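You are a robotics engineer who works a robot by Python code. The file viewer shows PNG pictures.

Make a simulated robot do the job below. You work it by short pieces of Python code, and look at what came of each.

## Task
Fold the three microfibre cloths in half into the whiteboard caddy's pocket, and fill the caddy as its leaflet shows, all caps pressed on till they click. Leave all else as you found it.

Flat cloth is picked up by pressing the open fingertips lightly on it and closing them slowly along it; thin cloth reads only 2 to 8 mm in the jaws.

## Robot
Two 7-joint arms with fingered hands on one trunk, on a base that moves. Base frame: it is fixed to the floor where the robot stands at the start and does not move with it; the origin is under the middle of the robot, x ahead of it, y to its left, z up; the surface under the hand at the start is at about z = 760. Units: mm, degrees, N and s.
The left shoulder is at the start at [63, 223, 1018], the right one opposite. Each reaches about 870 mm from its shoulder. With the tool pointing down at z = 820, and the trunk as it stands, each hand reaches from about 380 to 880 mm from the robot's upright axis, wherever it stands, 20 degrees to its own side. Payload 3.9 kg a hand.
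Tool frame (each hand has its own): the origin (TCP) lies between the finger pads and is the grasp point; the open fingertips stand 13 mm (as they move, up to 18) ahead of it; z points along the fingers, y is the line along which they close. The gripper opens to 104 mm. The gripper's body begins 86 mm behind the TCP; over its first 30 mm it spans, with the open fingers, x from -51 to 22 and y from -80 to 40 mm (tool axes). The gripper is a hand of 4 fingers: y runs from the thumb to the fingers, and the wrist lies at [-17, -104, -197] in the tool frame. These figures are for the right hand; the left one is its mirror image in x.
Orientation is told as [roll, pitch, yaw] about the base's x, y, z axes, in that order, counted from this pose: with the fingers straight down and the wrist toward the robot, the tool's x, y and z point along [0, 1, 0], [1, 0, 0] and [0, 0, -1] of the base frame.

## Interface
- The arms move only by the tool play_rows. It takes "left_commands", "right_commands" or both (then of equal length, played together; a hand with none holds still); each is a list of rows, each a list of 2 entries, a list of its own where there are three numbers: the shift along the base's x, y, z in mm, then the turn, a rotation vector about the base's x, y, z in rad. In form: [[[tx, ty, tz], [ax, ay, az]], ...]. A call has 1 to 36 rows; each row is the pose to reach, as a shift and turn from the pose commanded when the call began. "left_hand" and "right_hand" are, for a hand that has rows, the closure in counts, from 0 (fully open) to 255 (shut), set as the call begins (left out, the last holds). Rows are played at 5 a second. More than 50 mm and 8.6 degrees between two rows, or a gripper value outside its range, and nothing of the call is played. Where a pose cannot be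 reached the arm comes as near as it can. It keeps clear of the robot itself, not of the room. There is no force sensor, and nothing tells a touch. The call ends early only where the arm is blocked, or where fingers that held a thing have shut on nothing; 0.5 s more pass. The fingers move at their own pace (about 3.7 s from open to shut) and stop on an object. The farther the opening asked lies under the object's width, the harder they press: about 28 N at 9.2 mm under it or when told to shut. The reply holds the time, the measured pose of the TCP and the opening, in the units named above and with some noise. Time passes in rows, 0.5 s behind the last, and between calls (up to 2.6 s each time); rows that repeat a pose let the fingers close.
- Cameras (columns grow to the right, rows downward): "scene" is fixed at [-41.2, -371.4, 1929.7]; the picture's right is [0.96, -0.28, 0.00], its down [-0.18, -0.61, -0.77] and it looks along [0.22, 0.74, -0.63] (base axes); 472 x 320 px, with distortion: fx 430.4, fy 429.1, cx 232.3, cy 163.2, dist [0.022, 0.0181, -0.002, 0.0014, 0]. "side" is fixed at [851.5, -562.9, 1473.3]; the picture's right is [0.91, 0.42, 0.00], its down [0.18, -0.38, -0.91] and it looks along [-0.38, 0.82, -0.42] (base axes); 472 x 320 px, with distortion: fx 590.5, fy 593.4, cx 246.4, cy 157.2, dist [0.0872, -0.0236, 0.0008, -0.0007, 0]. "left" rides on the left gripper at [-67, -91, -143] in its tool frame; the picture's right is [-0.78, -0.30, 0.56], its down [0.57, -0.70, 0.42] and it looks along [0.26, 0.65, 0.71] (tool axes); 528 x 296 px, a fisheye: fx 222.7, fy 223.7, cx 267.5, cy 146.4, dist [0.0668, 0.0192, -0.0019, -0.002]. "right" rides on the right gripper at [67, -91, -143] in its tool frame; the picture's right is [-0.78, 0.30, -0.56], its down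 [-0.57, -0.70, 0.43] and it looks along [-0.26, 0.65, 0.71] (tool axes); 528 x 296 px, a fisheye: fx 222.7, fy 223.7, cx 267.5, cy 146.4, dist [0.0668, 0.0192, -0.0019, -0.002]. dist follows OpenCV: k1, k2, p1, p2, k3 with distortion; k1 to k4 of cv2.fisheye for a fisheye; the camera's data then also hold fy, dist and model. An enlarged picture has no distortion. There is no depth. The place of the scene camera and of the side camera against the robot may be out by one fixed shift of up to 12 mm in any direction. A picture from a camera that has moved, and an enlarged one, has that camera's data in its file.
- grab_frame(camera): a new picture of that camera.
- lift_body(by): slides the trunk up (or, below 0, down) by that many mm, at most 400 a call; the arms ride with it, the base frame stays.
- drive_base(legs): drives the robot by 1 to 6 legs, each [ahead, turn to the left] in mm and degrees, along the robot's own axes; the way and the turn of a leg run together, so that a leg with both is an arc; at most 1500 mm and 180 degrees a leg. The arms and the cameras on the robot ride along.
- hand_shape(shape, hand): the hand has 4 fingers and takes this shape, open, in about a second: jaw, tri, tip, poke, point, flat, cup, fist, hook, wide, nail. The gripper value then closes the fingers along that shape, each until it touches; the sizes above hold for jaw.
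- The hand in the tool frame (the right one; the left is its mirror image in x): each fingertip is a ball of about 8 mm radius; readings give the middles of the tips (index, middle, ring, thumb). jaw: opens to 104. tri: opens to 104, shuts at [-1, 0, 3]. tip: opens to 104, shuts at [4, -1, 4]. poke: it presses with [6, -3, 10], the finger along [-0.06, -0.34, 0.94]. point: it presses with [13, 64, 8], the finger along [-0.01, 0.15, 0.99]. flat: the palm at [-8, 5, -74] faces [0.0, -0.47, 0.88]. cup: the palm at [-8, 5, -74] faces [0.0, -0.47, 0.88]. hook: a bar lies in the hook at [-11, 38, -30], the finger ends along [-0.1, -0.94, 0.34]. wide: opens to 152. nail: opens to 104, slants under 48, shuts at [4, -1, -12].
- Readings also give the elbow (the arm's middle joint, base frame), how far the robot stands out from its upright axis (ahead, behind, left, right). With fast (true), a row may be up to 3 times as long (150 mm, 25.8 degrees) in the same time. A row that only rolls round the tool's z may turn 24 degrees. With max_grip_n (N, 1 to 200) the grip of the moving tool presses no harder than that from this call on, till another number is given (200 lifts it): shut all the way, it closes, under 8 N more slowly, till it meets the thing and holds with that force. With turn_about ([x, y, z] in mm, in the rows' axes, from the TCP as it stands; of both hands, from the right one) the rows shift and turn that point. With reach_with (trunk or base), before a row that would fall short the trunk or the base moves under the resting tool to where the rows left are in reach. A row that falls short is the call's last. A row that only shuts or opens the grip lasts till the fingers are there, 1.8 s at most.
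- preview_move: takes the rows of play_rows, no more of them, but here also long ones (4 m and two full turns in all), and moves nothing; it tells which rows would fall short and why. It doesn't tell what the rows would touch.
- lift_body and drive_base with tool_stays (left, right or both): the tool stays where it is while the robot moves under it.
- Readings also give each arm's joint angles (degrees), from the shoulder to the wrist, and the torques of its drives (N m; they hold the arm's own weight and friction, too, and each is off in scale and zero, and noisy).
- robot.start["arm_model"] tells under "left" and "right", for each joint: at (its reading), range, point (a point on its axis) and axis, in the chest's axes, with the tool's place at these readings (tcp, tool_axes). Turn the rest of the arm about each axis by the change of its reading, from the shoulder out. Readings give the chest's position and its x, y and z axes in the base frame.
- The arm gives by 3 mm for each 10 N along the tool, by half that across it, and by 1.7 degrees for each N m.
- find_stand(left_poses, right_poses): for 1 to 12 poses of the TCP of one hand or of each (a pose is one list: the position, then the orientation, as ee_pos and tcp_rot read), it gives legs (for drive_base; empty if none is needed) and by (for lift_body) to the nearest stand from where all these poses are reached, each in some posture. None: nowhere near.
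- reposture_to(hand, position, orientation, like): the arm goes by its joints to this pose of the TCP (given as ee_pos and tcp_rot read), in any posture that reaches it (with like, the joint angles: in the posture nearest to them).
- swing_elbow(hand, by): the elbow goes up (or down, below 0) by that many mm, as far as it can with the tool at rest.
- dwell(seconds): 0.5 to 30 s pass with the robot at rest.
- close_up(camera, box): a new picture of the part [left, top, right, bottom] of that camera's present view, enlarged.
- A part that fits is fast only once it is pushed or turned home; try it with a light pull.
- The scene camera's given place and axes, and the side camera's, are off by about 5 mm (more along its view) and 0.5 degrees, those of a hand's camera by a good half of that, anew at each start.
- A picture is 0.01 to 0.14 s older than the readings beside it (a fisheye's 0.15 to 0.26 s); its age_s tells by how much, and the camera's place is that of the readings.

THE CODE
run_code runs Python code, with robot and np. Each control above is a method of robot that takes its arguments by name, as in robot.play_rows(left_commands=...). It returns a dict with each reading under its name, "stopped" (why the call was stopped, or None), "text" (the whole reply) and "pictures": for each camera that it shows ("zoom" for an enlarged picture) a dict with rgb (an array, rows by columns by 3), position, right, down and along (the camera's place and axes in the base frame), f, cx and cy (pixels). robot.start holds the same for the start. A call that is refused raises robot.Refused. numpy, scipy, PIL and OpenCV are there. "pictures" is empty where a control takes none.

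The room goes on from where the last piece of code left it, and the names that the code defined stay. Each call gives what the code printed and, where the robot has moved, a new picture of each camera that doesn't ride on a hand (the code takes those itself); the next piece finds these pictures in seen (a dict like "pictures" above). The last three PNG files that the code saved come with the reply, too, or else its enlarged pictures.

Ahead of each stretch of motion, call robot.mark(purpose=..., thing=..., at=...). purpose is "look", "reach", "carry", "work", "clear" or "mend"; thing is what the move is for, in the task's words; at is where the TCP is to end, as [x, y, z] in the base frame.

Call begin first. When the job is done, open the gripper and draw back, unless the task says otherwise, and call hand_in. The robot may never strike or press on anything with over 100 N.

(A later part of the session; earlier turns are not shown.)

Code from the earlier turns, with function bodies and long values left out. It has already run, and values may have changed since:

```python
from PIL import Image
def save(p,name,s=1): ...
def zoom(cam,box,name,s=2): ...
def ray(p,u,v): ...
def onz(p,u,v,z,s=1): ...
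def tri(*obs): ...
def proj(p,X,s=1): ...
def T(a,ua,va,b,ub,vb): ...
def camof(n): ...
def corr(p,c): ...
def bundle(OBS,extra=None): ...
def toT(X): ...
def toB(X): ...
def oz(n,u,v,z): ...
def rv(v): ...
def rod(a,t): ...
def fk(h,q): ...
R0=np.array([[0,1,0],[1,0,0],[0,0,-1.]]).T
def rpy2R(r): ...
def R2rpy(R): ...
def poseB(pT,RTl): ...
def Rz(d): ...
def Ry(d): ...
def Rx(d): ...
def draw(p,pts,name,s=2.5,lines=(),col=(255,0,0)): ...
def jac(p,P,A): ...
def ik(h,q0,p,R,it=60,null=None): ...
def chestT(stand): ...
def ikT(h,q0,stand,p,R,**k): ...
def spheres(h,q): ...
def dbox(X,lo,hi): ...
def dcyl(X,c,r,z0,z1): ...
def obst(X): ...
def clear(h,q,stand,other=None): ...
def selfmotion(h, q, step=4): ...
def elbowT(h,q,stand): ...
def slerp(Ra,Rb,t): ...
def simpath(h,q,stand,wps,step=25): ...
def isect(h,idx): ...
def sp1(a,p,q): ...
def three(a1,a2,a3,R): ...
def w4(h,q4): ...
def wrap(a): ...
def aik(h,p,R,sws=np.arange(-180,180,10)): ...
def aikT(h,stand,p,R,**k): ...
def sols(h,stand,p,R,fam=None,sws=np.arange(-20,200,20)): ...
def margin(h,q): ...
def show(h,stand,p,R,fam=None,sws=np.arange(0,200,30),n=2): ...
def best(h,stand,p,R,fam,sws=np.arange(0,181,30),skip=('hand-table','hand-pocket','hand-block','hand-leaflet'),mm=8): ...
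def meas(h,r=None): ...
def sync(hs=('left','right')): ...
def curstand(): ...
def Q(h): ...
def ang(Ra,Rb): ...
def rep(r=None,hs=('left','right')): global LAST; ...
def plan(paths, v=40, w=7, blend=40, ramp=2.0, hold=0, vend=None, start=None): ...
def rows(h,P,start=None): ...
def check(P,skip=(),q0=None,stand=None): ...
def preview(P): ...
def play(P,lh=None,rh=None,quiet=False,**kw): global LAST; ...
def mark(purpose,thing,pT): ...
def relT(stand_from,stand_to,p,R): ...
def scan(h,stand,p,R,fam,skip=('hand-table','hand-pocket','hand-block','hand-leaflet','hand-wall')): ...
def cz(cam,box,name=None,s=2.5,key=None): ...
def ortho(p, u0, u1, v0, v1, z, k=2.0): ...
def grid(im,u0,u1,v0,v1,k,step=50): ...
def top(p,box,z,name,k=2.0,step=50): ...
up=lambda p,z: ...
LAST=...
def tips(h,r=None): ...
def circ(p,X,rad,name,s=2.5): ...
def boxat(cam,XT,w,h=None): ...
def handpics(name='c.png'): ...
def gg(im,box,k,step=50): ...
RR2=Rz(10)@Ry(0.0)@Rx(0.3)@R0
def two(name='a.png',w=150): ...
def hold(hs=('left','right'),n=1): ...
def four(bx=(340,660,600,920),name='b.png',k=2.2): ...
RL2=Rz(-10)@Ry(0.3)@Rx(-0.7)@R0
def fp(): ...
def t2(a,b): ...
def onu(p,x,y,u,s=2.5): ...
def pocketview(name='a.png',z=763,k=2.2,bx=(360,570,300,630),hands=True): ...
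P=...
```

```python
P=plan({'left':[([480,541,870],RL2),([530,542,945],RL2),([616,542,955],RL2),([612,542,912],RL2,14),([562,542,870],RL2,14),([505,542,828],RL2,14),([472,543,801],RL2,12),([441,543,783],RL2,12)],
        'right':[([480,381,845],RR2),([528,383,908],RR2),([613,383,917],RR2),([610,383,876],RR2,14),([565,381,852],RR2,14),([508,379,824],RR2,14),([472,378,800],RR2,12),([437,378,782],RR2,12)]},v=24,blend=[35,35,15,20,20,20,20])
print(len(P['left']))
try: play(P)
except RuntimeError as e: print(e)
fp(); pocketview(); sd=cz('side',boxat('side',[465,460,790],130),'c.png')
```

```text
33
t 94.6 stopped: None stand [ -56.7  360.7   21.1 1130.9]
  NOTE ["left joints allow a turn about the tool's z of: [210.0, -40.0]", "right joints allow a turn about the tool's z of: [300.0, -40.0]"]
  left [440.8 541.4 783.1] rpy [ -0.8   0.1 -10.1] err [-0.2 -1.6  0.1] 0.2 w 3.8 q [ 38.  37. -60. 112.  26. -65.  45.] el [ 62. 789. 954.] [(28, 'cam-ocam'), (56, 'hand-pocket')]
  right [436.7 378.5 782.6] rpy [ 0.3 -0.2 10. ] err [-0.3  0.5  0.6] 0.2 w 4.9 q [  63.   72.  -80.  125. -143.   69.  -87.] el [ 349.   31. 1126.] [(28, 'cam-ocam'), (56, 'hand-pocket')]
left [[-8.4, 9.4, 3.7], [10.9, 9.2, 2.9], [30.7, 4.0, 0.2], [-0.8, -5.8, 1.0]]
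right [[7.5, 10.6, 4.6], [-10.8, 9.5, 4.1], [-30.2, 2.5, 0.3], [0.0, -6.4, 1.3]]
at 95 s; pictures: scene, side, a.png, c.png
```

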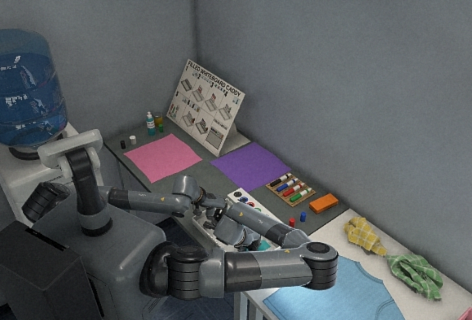

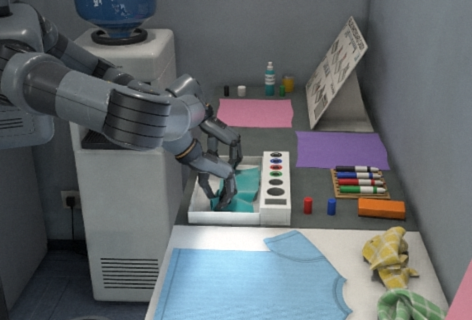

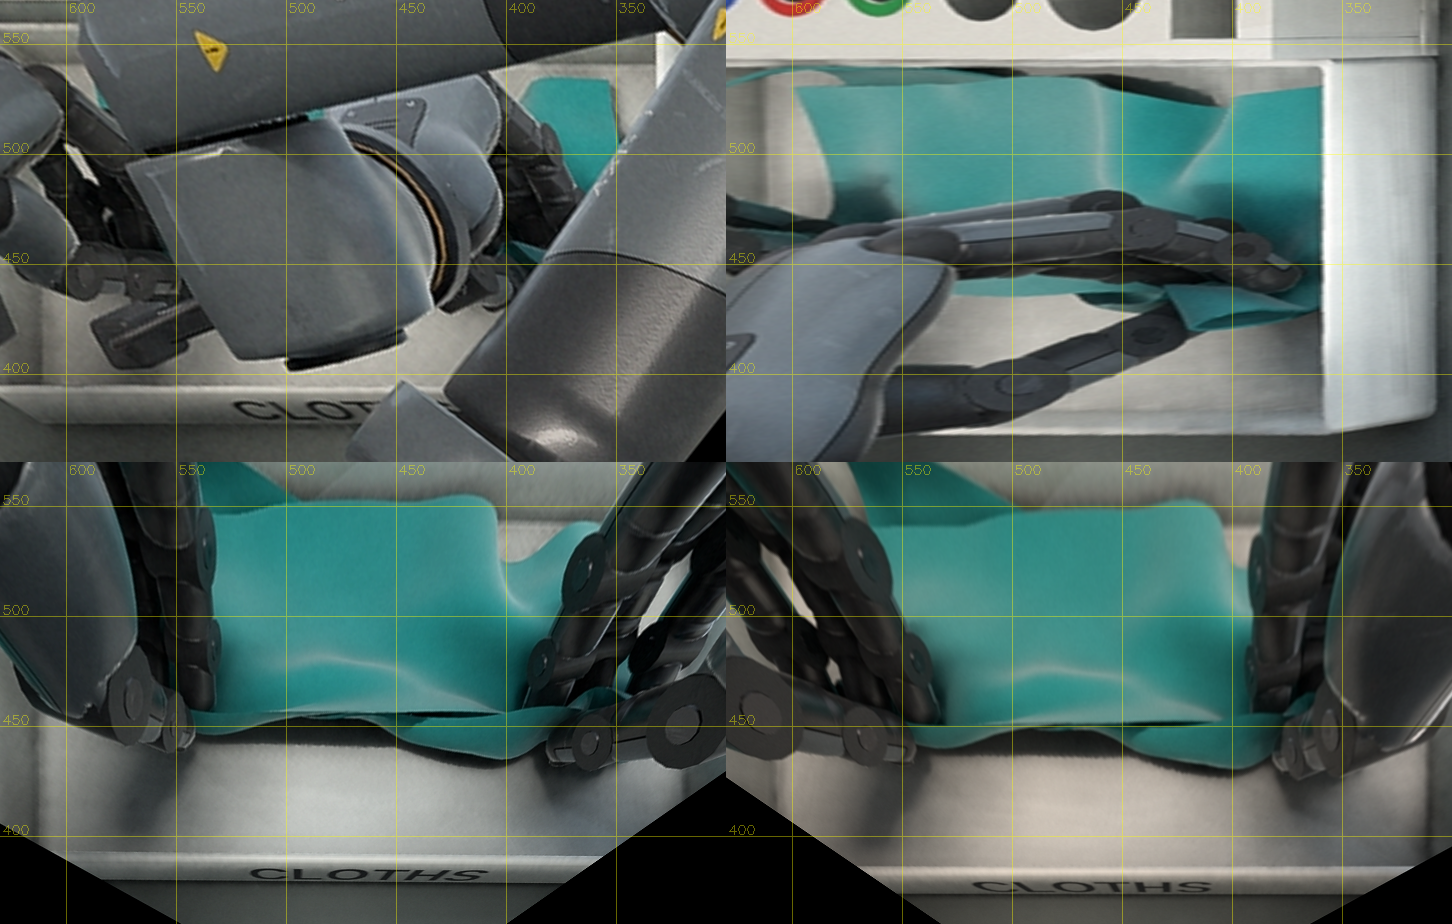

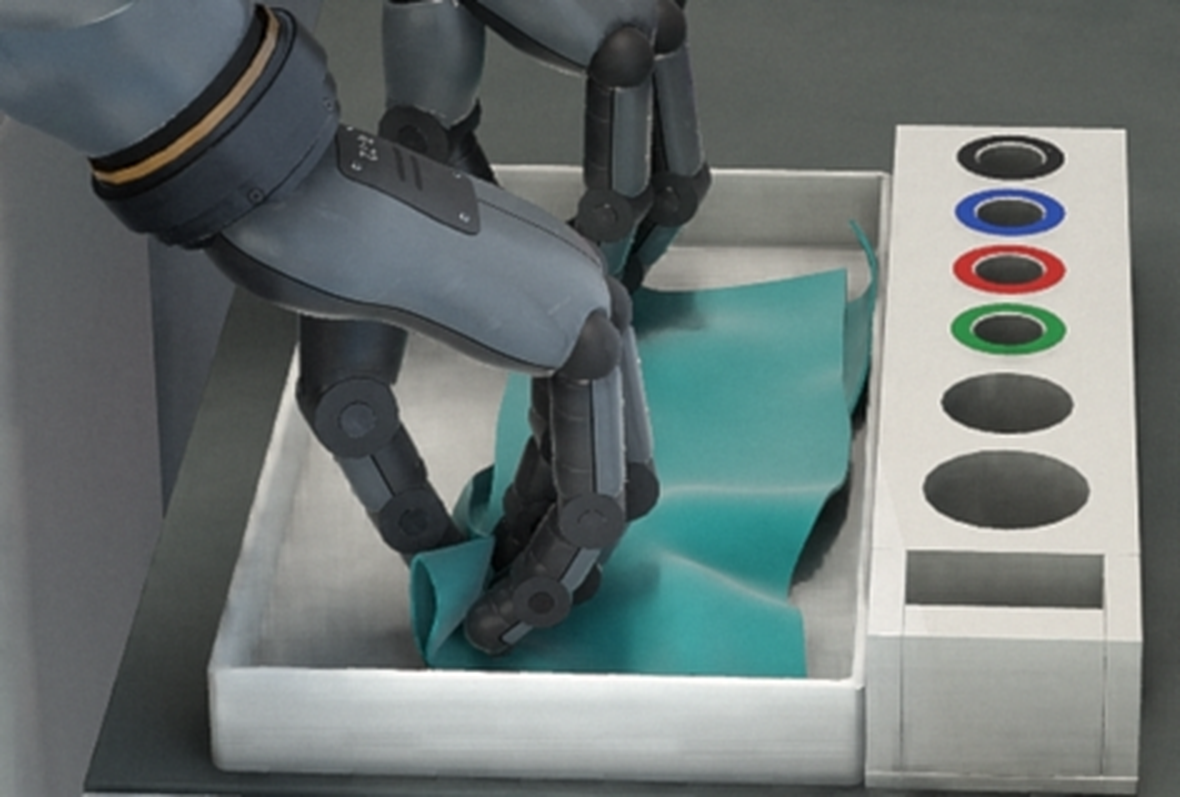

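```python
mark('clear','teal microfibre cloth',[420,545,860])
play(hold(n=1),lh=185,rh=180,max_grip_n=200,quiet=True)
P=plan({'left':[([432,544,795],RL2),([420,545,815],RL2),([420,550,860],RL2)],'right':[([424,378,792],RR2),([410,378,812],RR2),([420,376,860],RR2)]},v=14,blend=10)
check(P)
try: play(P)
except RuntimeError as e: print(e)
fp(); pocketview(); sd=cz('side',boxat('side',[465,460,790],130),'c.png'); handpics('b.png');
```

```text
sim left rows 8 err 0.1 margin 21 q [ 40.  42. -54. 123.  34. -75.  46.] el [ 62. 810. 979.] [(30, 'cam-ocam', 0), (60, 'hand-pocket', 0), (77, 'elbow-disp', 7), (89, 'hand-table', 0)]
  sim right rows 8 err 0.1 margin 12 q [  69.   79.  -75.  132. -131.   74.  -91.] el [ 338.   15. 1166.] [(30, 'cam-ocam', 0), (58, 'hand-pocket', 0), (87, 'hand-table', 0), (99, 'hand-block', 0)]
t 98.2 stopped: None stand [ -56.7  360.7   21.1 1130.9]
  NOTE ["left joints allow a turn about the tool's z of: [220.0, -40.0]", "right joints allow a turn about the tool's z of: [300.0, -50.0]"]
  left [419.6 550.  860.5] rpy [ -0.8   0.1 -10. ] err [-0.4 -0.   0.5] 0.2 w 30.5 q [ 40.  42. -54. 123.  33. -75.  45.] el [ 61. 809. 977.] [(39, 'cam-ocam'), (78, 'elbow-disp')]
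  right [420.  375.5 860.5] rpy [ 0.2 -0.2  9.9] err [ 0.  -0.5  0.5] 0.2 w 31.3 q [  69.   79.  -74.  133. -132.   74.  -91.] el [ 337.   15. 1166.] [(39, 'cam-ocam'), (133, 'hand-pocket')]
left [[-9.1, 22.6, 4.4], [10.8, 21.0, 3.4], [30.5, 22.9, 0.4], [0.3, -23.1, 3.1]]
right [[9.1, 22.9, 3.6], [-10.9, 23.3, 4.3], [-31.3, 23.8, 0.9], [0.0, -23.2, 2.1]]
at 98 s; pictures: scene, side, a.png, c.png, b.png
```

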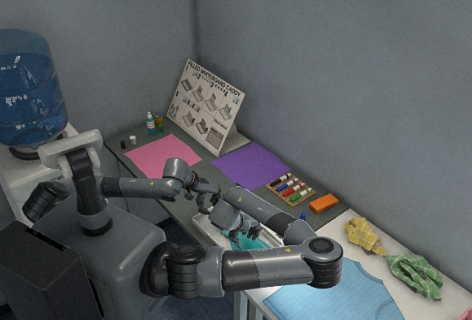

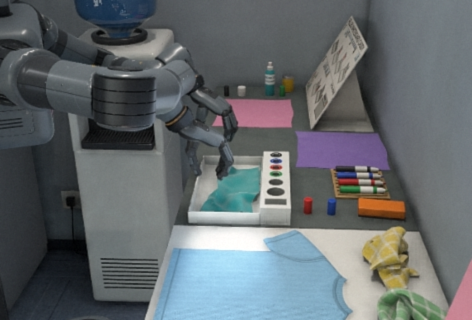

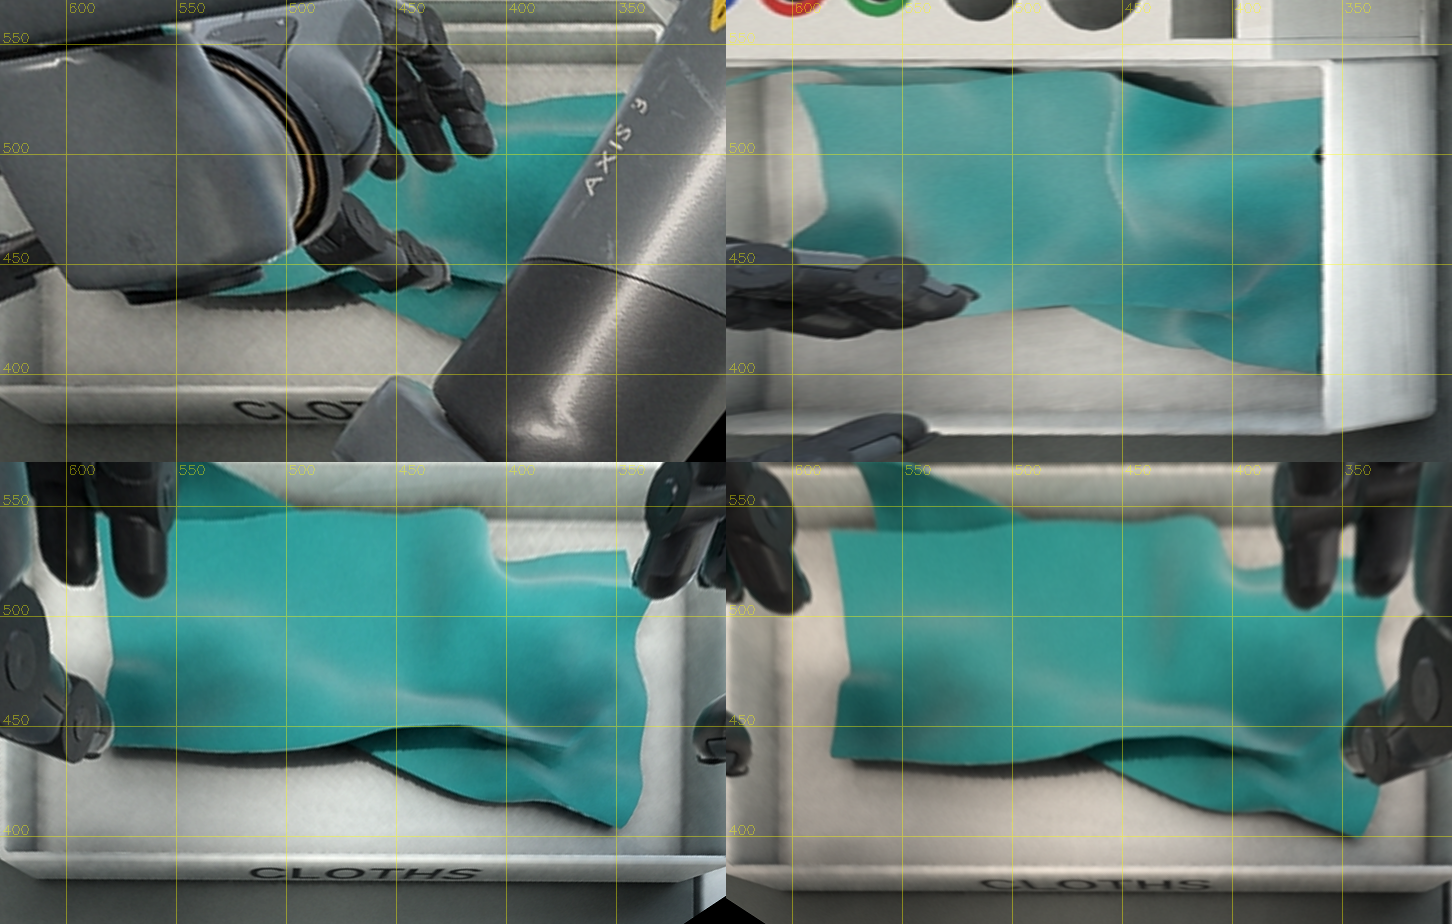

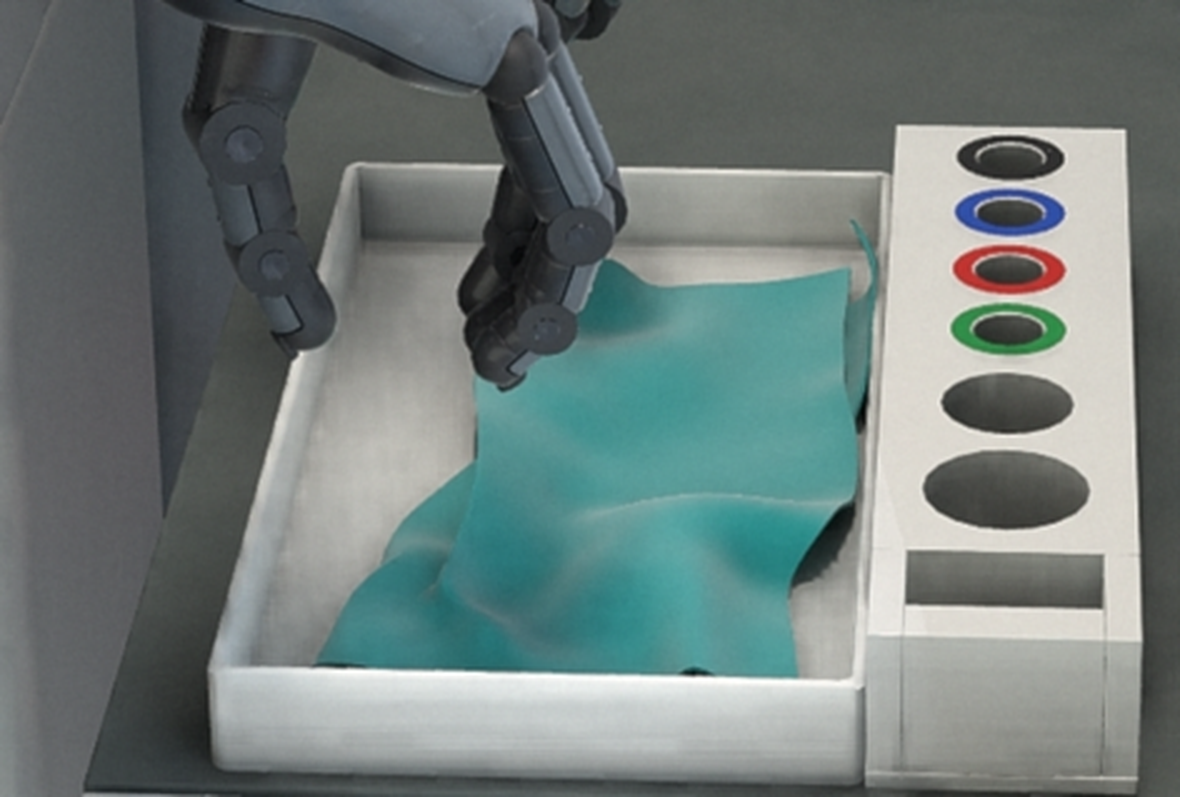

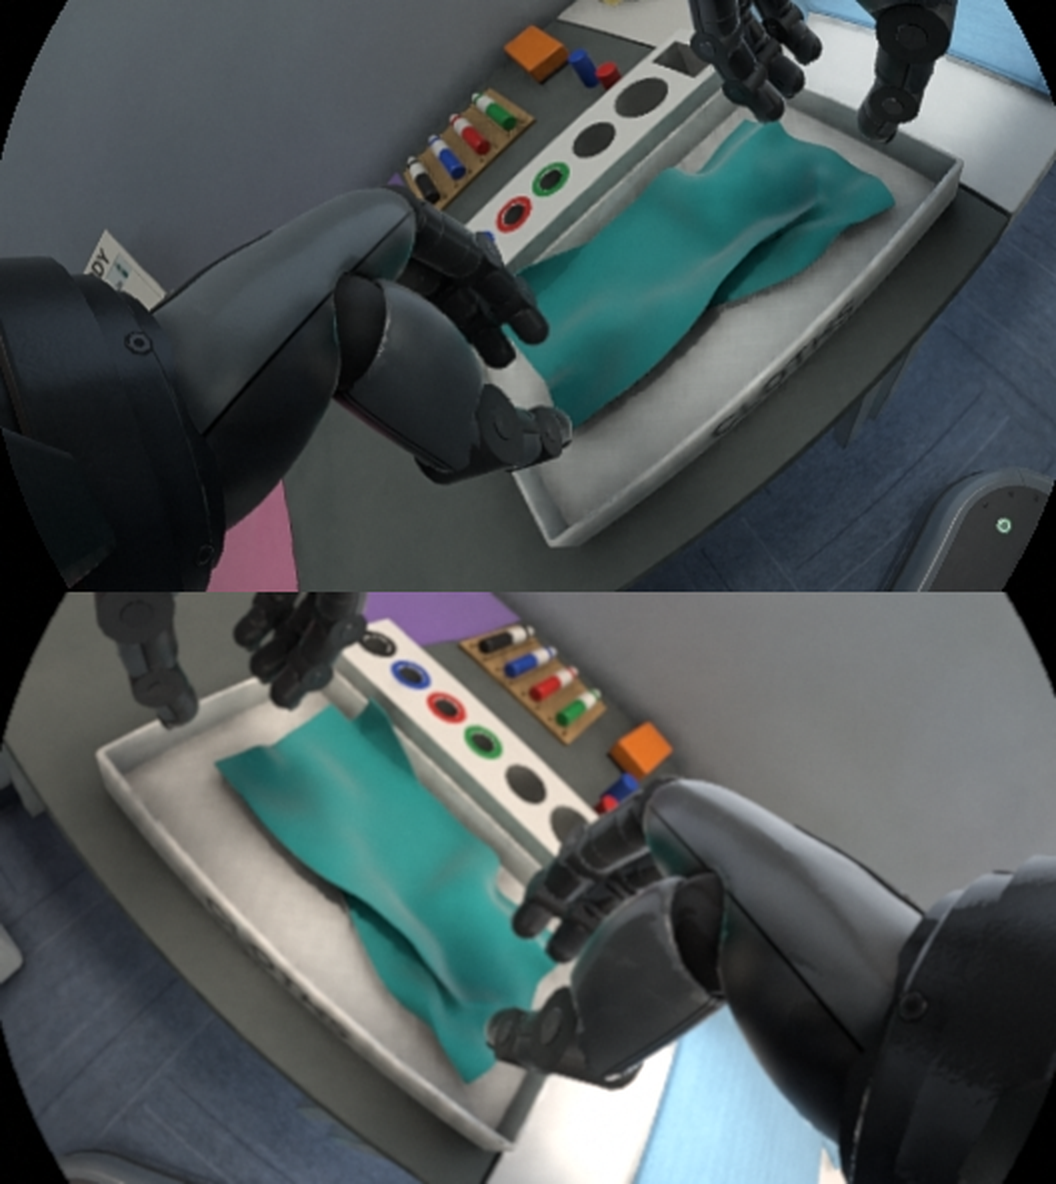

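```python
X=[535,580,780]
sd=cz('side',boxat('side',X,50),'a.png'); rr=cz('right',boxat('right',X,50,50),'b.png',1.6); sc=cz('scene',boxat('scene',X,60),'c.png')
```

```text
at 98 s; pictures: a.png, b.png, c.png
```

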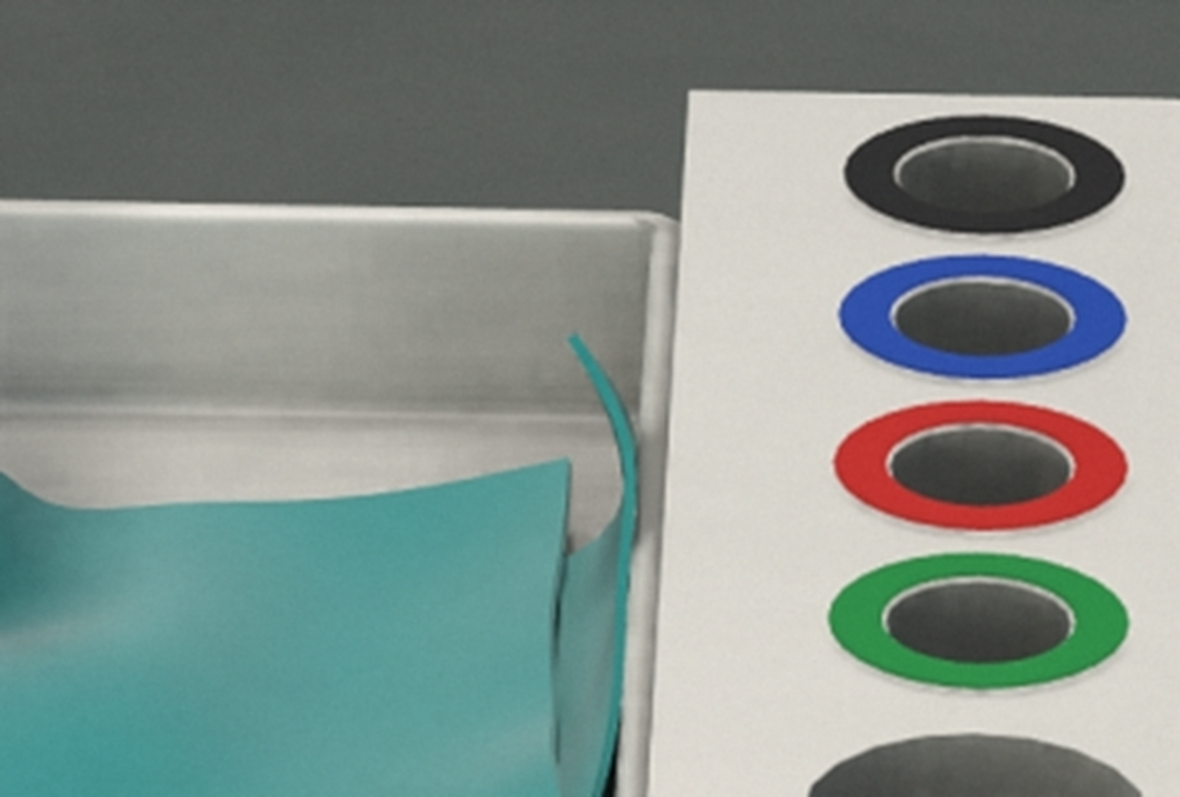

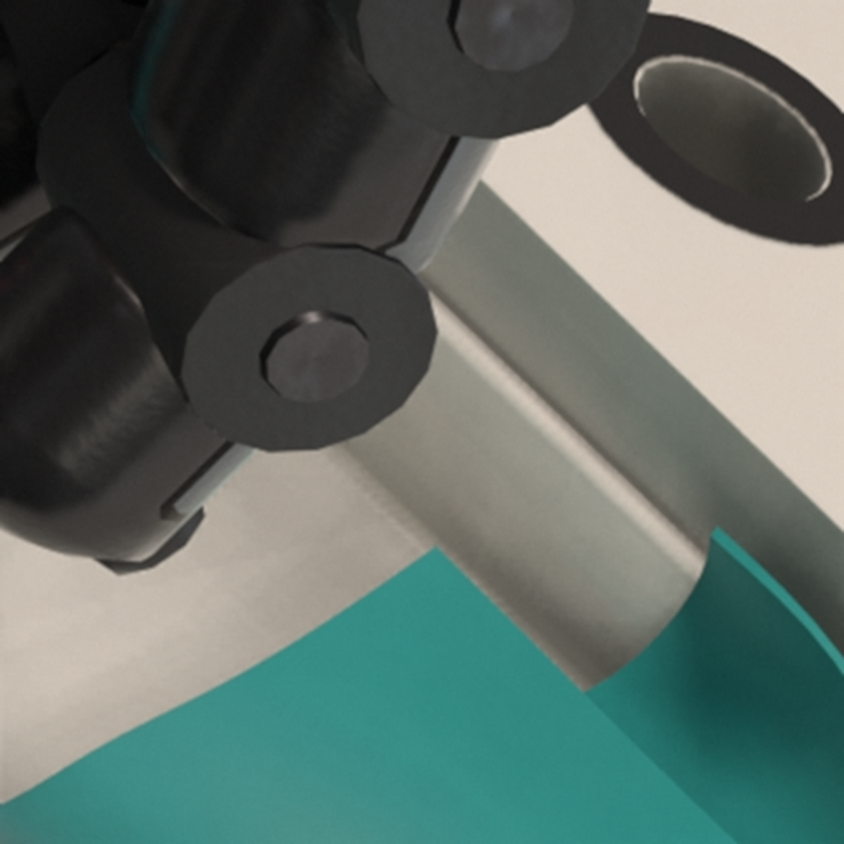

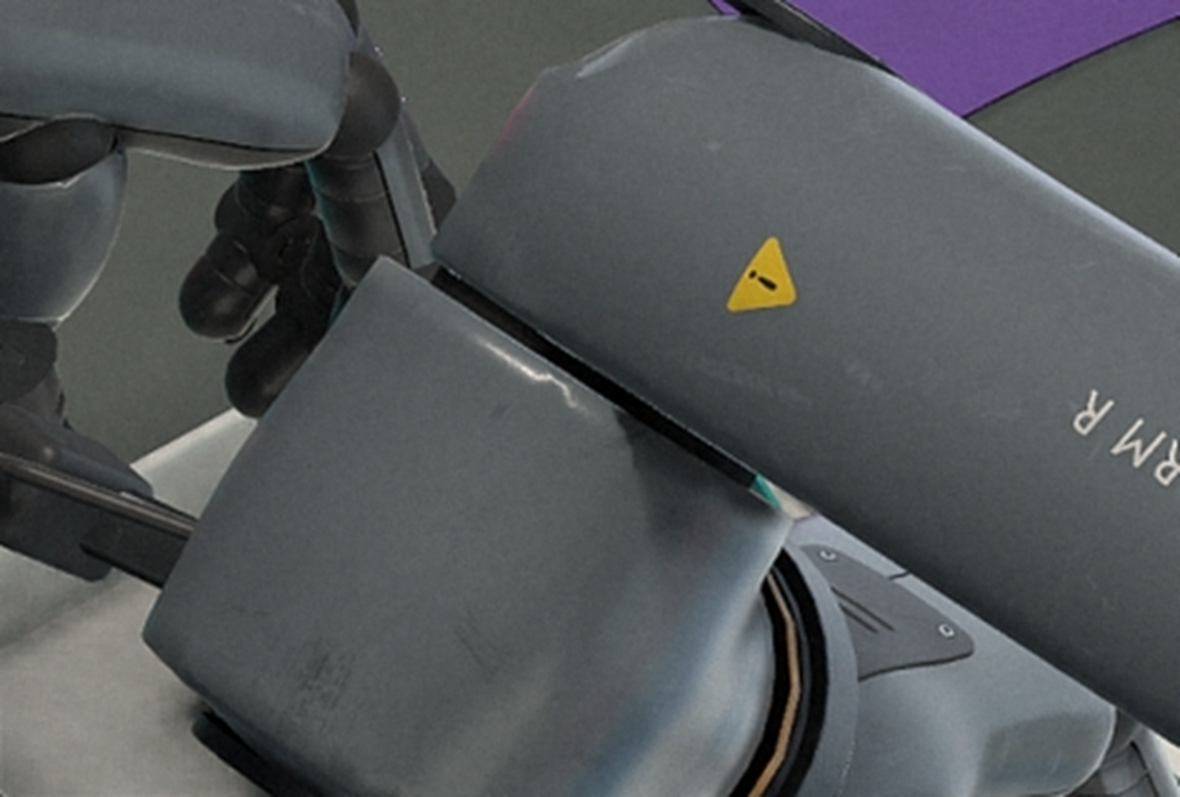

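```python
for nm,a,b in[('flap',(574,337),(716,529)),('topcorner',(569,459),(436,547)),('hK',(984,176),(733,131))]:
    X,e=tri((sd,*a,2.5),(rr,*b,1.6)); print(nm,toT(X),e)
print(toT(onz(sd,984,174,802.3,2.5)),toT(onz(rr,733,131,802.3,1.6)))
```

```text
flap [533.5 550.3 801.2] [1.0, 1.0]
topcorner [532.1 577.5 772.4] [1.3, 1.3]
hK [578.8 589.8 803.1] [1.1, 1.1]
[579.2 594.4 802.3] [578.3 589.4 802.3]
at 98 s; pictures: none, as the robot has not moved
```

```python
mark('mend','teal microfibre cloth',[532,552,800])
r=robot.hand_shape(shape='tip',hand='left'); rep(r,('left',)); fp()
RF=Rz(-98)@R0
P=plan({'left':[([500,560,865],Rz(-70)@R0),([529,553,835],RF)]},v=30)
check(P)
if preview(P): play(P,lh=165,max_grip_n=14)
fp(); print(toT(tips('left')))
X=[535,560,815]
sd=cz('side',boxat('side',X,80)); circ(sd,tips('left'),8,'a.png'); rr=cz('right',boxat('right',X,110,110)); circ(rr,tips('left'),8,'b.png',1.8); ll=cz('left',boxat('left',X,150,150)); circ(ll,tips('left'),8,'c.png',1.8)
```

```text
t 99.1 stopped: None stand [ -56.7  360.7   21.1 1130.9]
  left [419.9 550.  860.2] rpy [ -0.8   0.1 -10. ] err [-0.1 -0.   0.2] 0.2 w 101.8 q [ 40.  42. -54. 123.  33. -75.  45.] el [ 61. 809. 976.] [(39, 'cam-ocam'), (78, 'elbow-disp')]
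left [[-11.7, 56.8, 2.9], [10.6, -2.2, -42.8], [30.0, -8.3, -49.9], [-0.1, -59.0, 1.1]]
right [[9.1, 22.9, 3.6], [-10.9, 23.3, 4.3], [-31.3, 23.8, 0.9], [0.0, -23.2, 2.1]]
  sim left rows 14 err 0.0 margin 22 q [ 72.  16. -52.  48. 100. -86. -80.] el [ 211.  692. 1066.] [(45, 'cam-ocam', 0), (72, 'elbow-disp', 2), (86, 'elbow-jug', 2), (92, 'hand-block', 13)]
  preview: every row is in reach
t 102.4 stopped: None stand [ -56.7  360.6   21.1 1130.4]
  NOTE ["left joints allow a turn about the tool's z of: [10.0, -210.0]"]
  left [528.9 553.1 835.4] rpy [  0.   -0.1 -98.1] err [-0.1  0.1  0.4] 0.1 w 35.4 q [ 71.  16. -50.  48.  98. -86. -80.] el [ 210.  692. 1063.] [(92, 'hand-block'), (108, 'hand-pocket')]
left [[-8.3, 25.1, 4.2], [11.2, -2.2, -46.5], [30.5, -6.1, -53.2], [0.0, -27.0, 2.2]]
right [[9.1, 22.9, 3.6], [-10.9, 23.3, 4.3], [-31.3, 23.8, 0.9], [0.0, -23.2, 2.1]]
[[517.2 529.5 831.2]
 [540.3 553.8 881.9]
 [560.  555.  888.6]
 [532.7 579.9 833.2]]
at 102 s; pictures: scene, side, a.png, b.png, c.png
```

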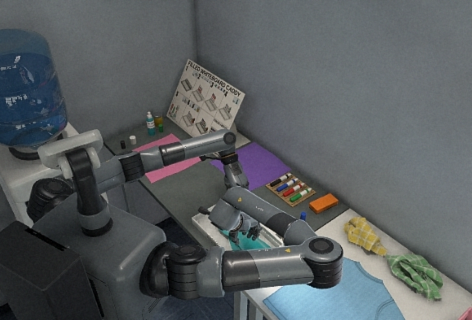

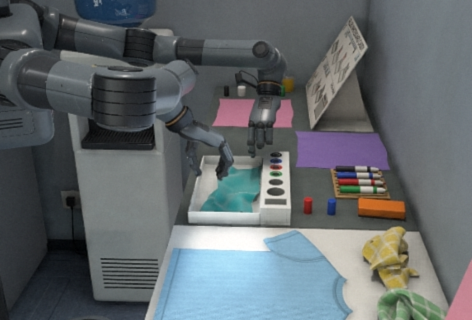

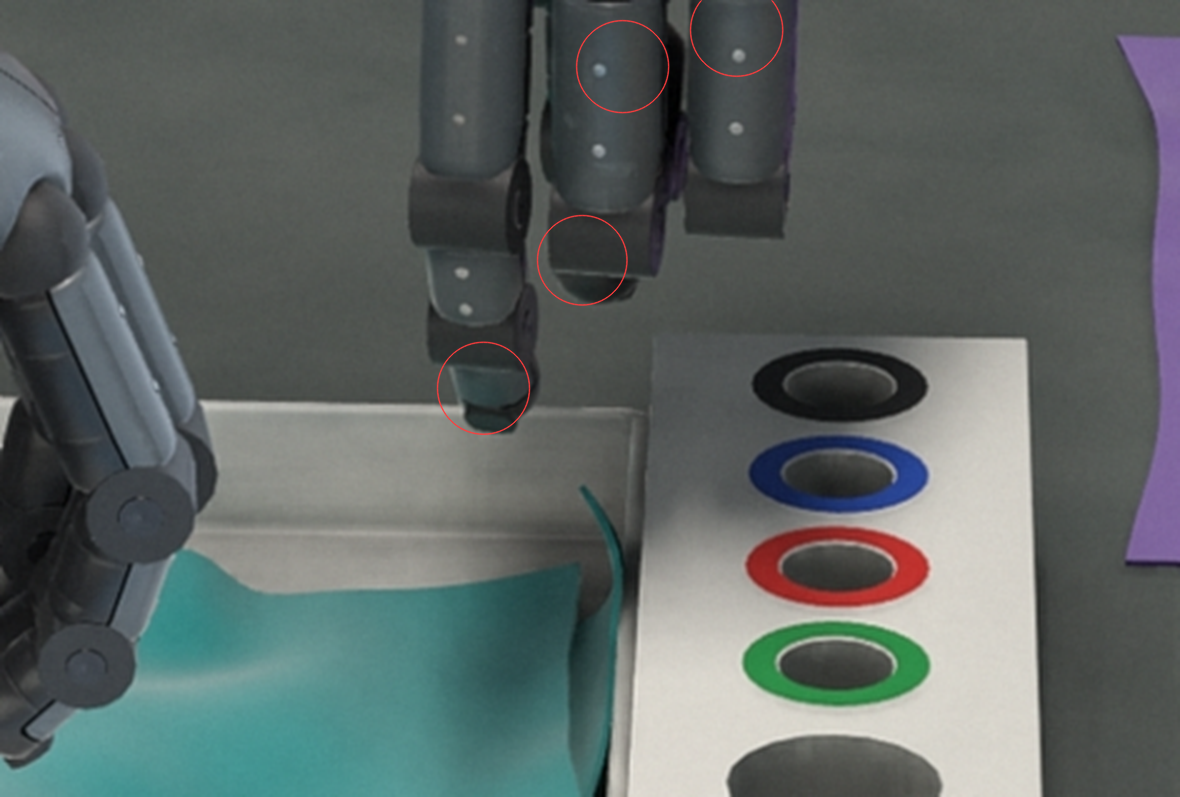

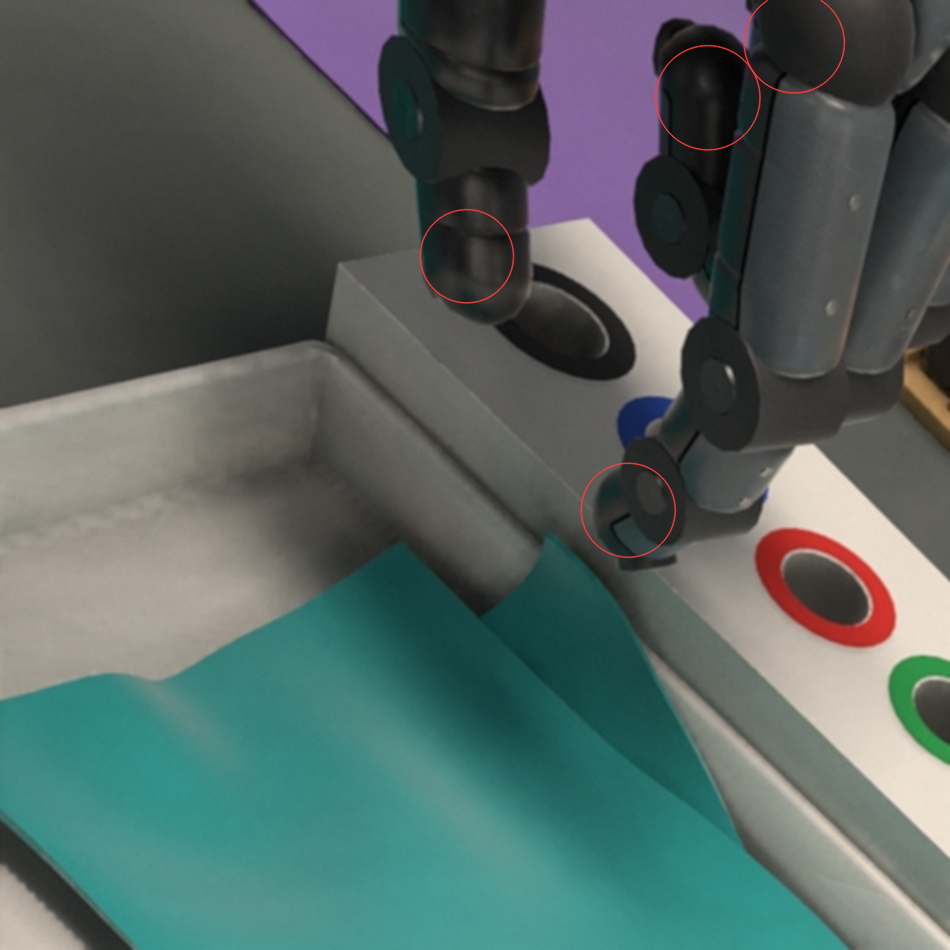

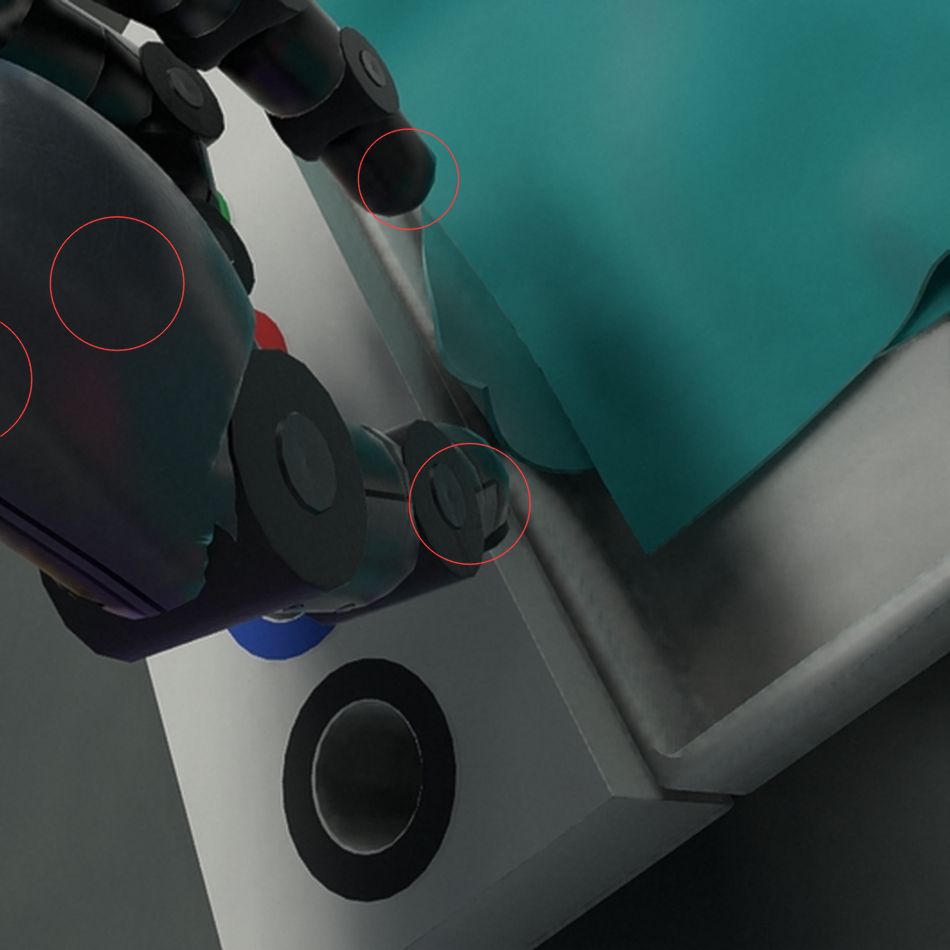

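```python
import inspect
rep(LAST)
pocketview('a.png')
two('b.png')
handpics('c.png')
```

```text
t 102.4 stopped: None stand [ -56.7  360.6   21.1 1130.4]
  NOTE ["left joints allow a turn about the tool's z of: [10.0, -210.0]"]
  left [528.9 553.1 835.4] rpy [  0.   -0.1 -98.1] err [-0.1  0.1  0.4] 0.1 w 35.4 q [ 71.  16. -50.  48.  98. -86. -80.] el [ 210.  692. 1063.] [(92, 'hand-block'), (108, 'hand-pocket')]
  right [419.9 375.4 860.1] rpy [ 0.3 -0.1  9.9] err [-0.1 -0.6  0.1] 0.1 w 31.3 q [  69.   79.  -74.  133. -132.   74.  -91.] el [ 337.   15. 1165.] [(133, 'hand-pocket'), (154, 'hand-ohand')]
at 102 s; pictures: a.png, b.png, c.png
```

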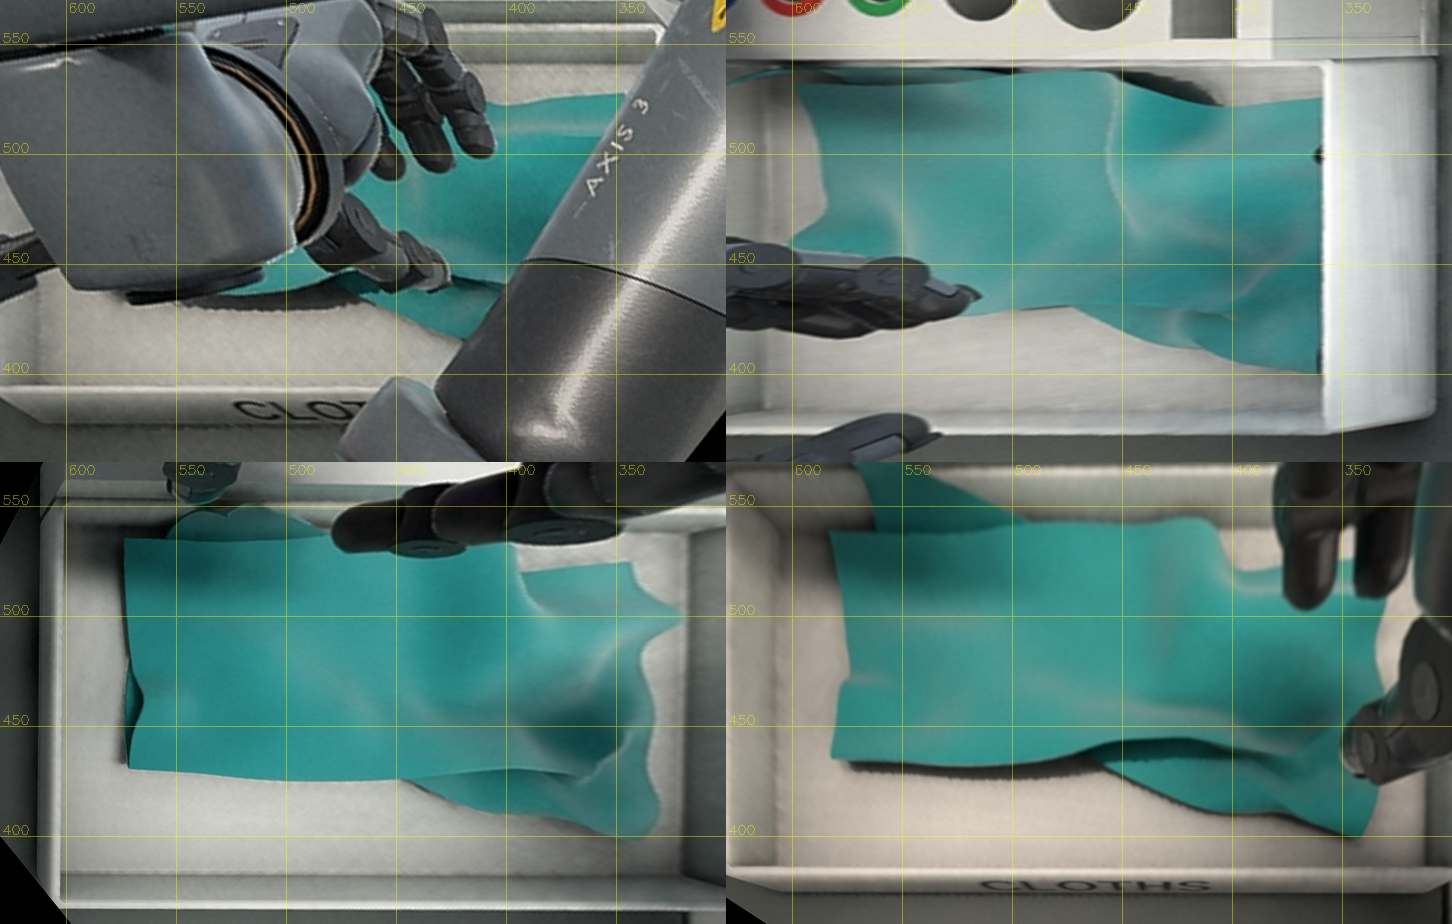

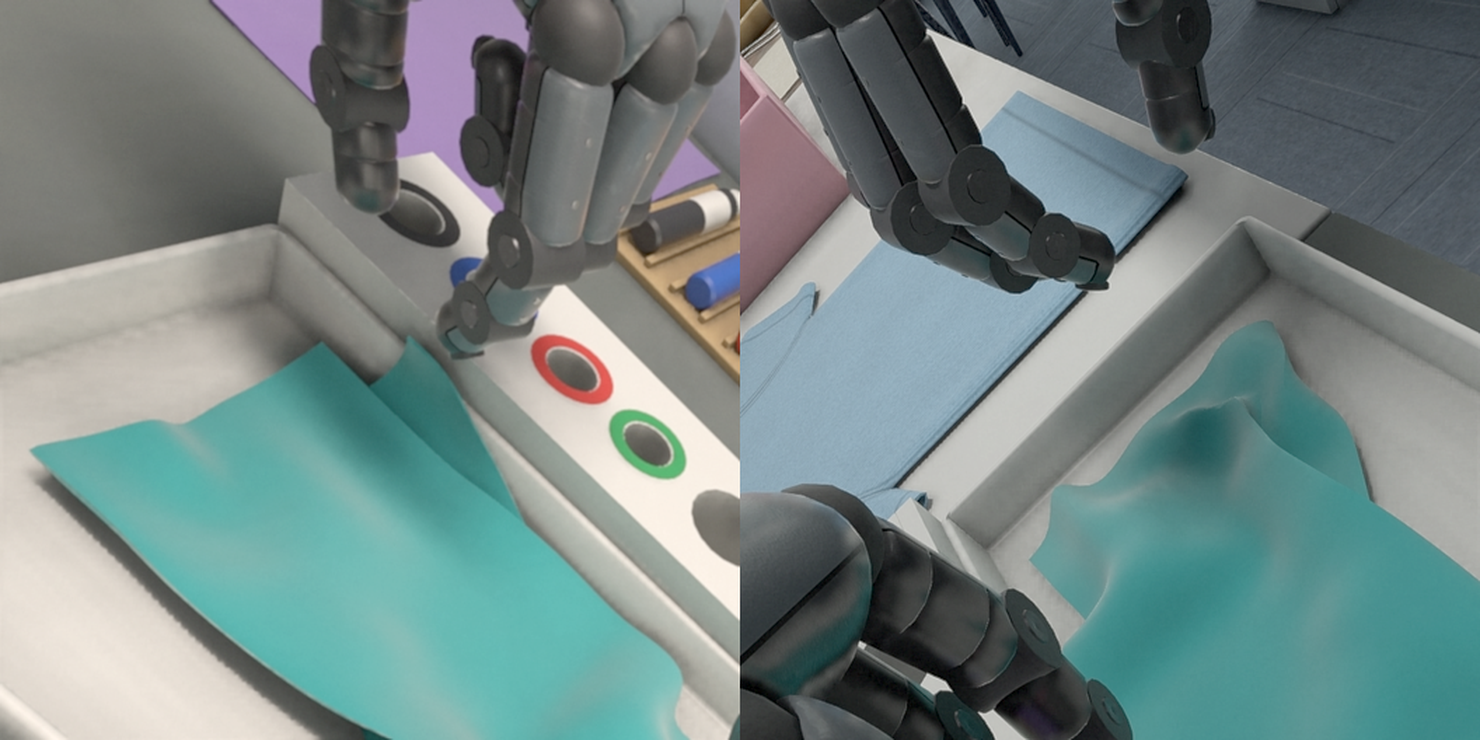

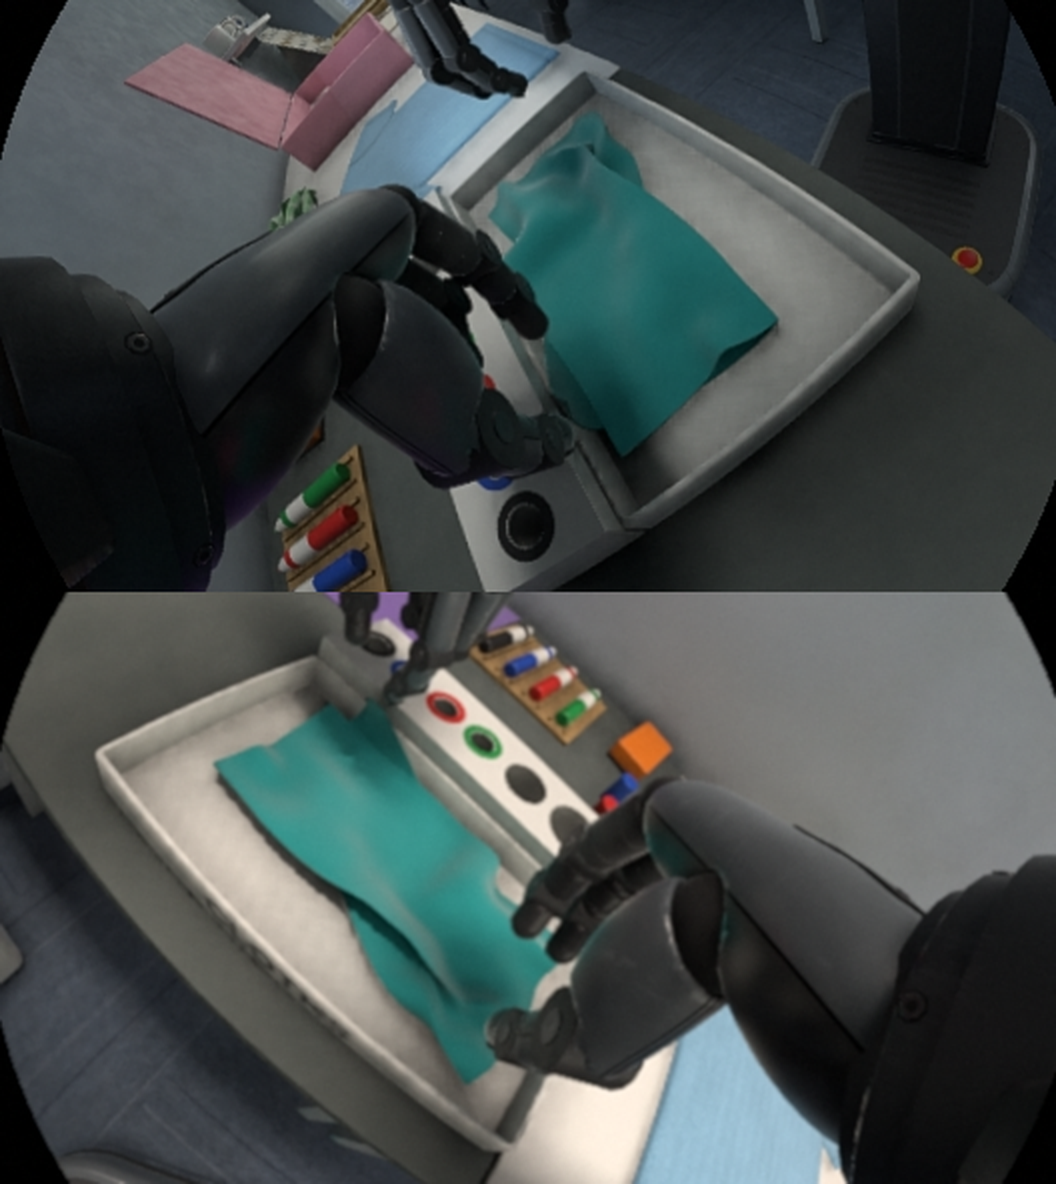

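```python
c=[532,550,800]
a=cz('side',boxat('side',c,60,60)); b=cz('right',boxat('right',c,70,70)); d=cz('left',boxat('left',c,110,110))
f=lambda im:(255*(im/255.)**0.65).astype(np.uint8)
def rs(im,n=640): return np.array(Image.fromarray(im).resize((n,n),Image.LANCZOS))
print(a['rgb'].shape,b['rgb'].shape,d['rgb'].shape)
Image.fromarray(np.hstack([rs(f(a['rgb'])),rs(f(b['rgb'])),rs(f(d['rgb']))])).save('a.png')
print(np.array([toT(t) for t in tips('left')]))
fp()
```

```text
(319, 472, 3) (528, 528, 3) (528, 528, 3)
[[517.2 529.5 831.2]
 [540.3 553.8 881.9]
 [560.  555.  888.6]
 [532.7 579.9 833.2]]
left [[-8.3, 25.1, 4.2], [11.2, -2.2, -46.5], [30.5, -6.1, -53.2], [0.0, -27.0, 2.2]]
right [[9.1, 22.9, 3.6], [-10.9, 23.3, 4.3], [-31.3, 23.8, 0.9], [0.0, -23.2, 2.1]]
at 102 s; pictures: a.png
```

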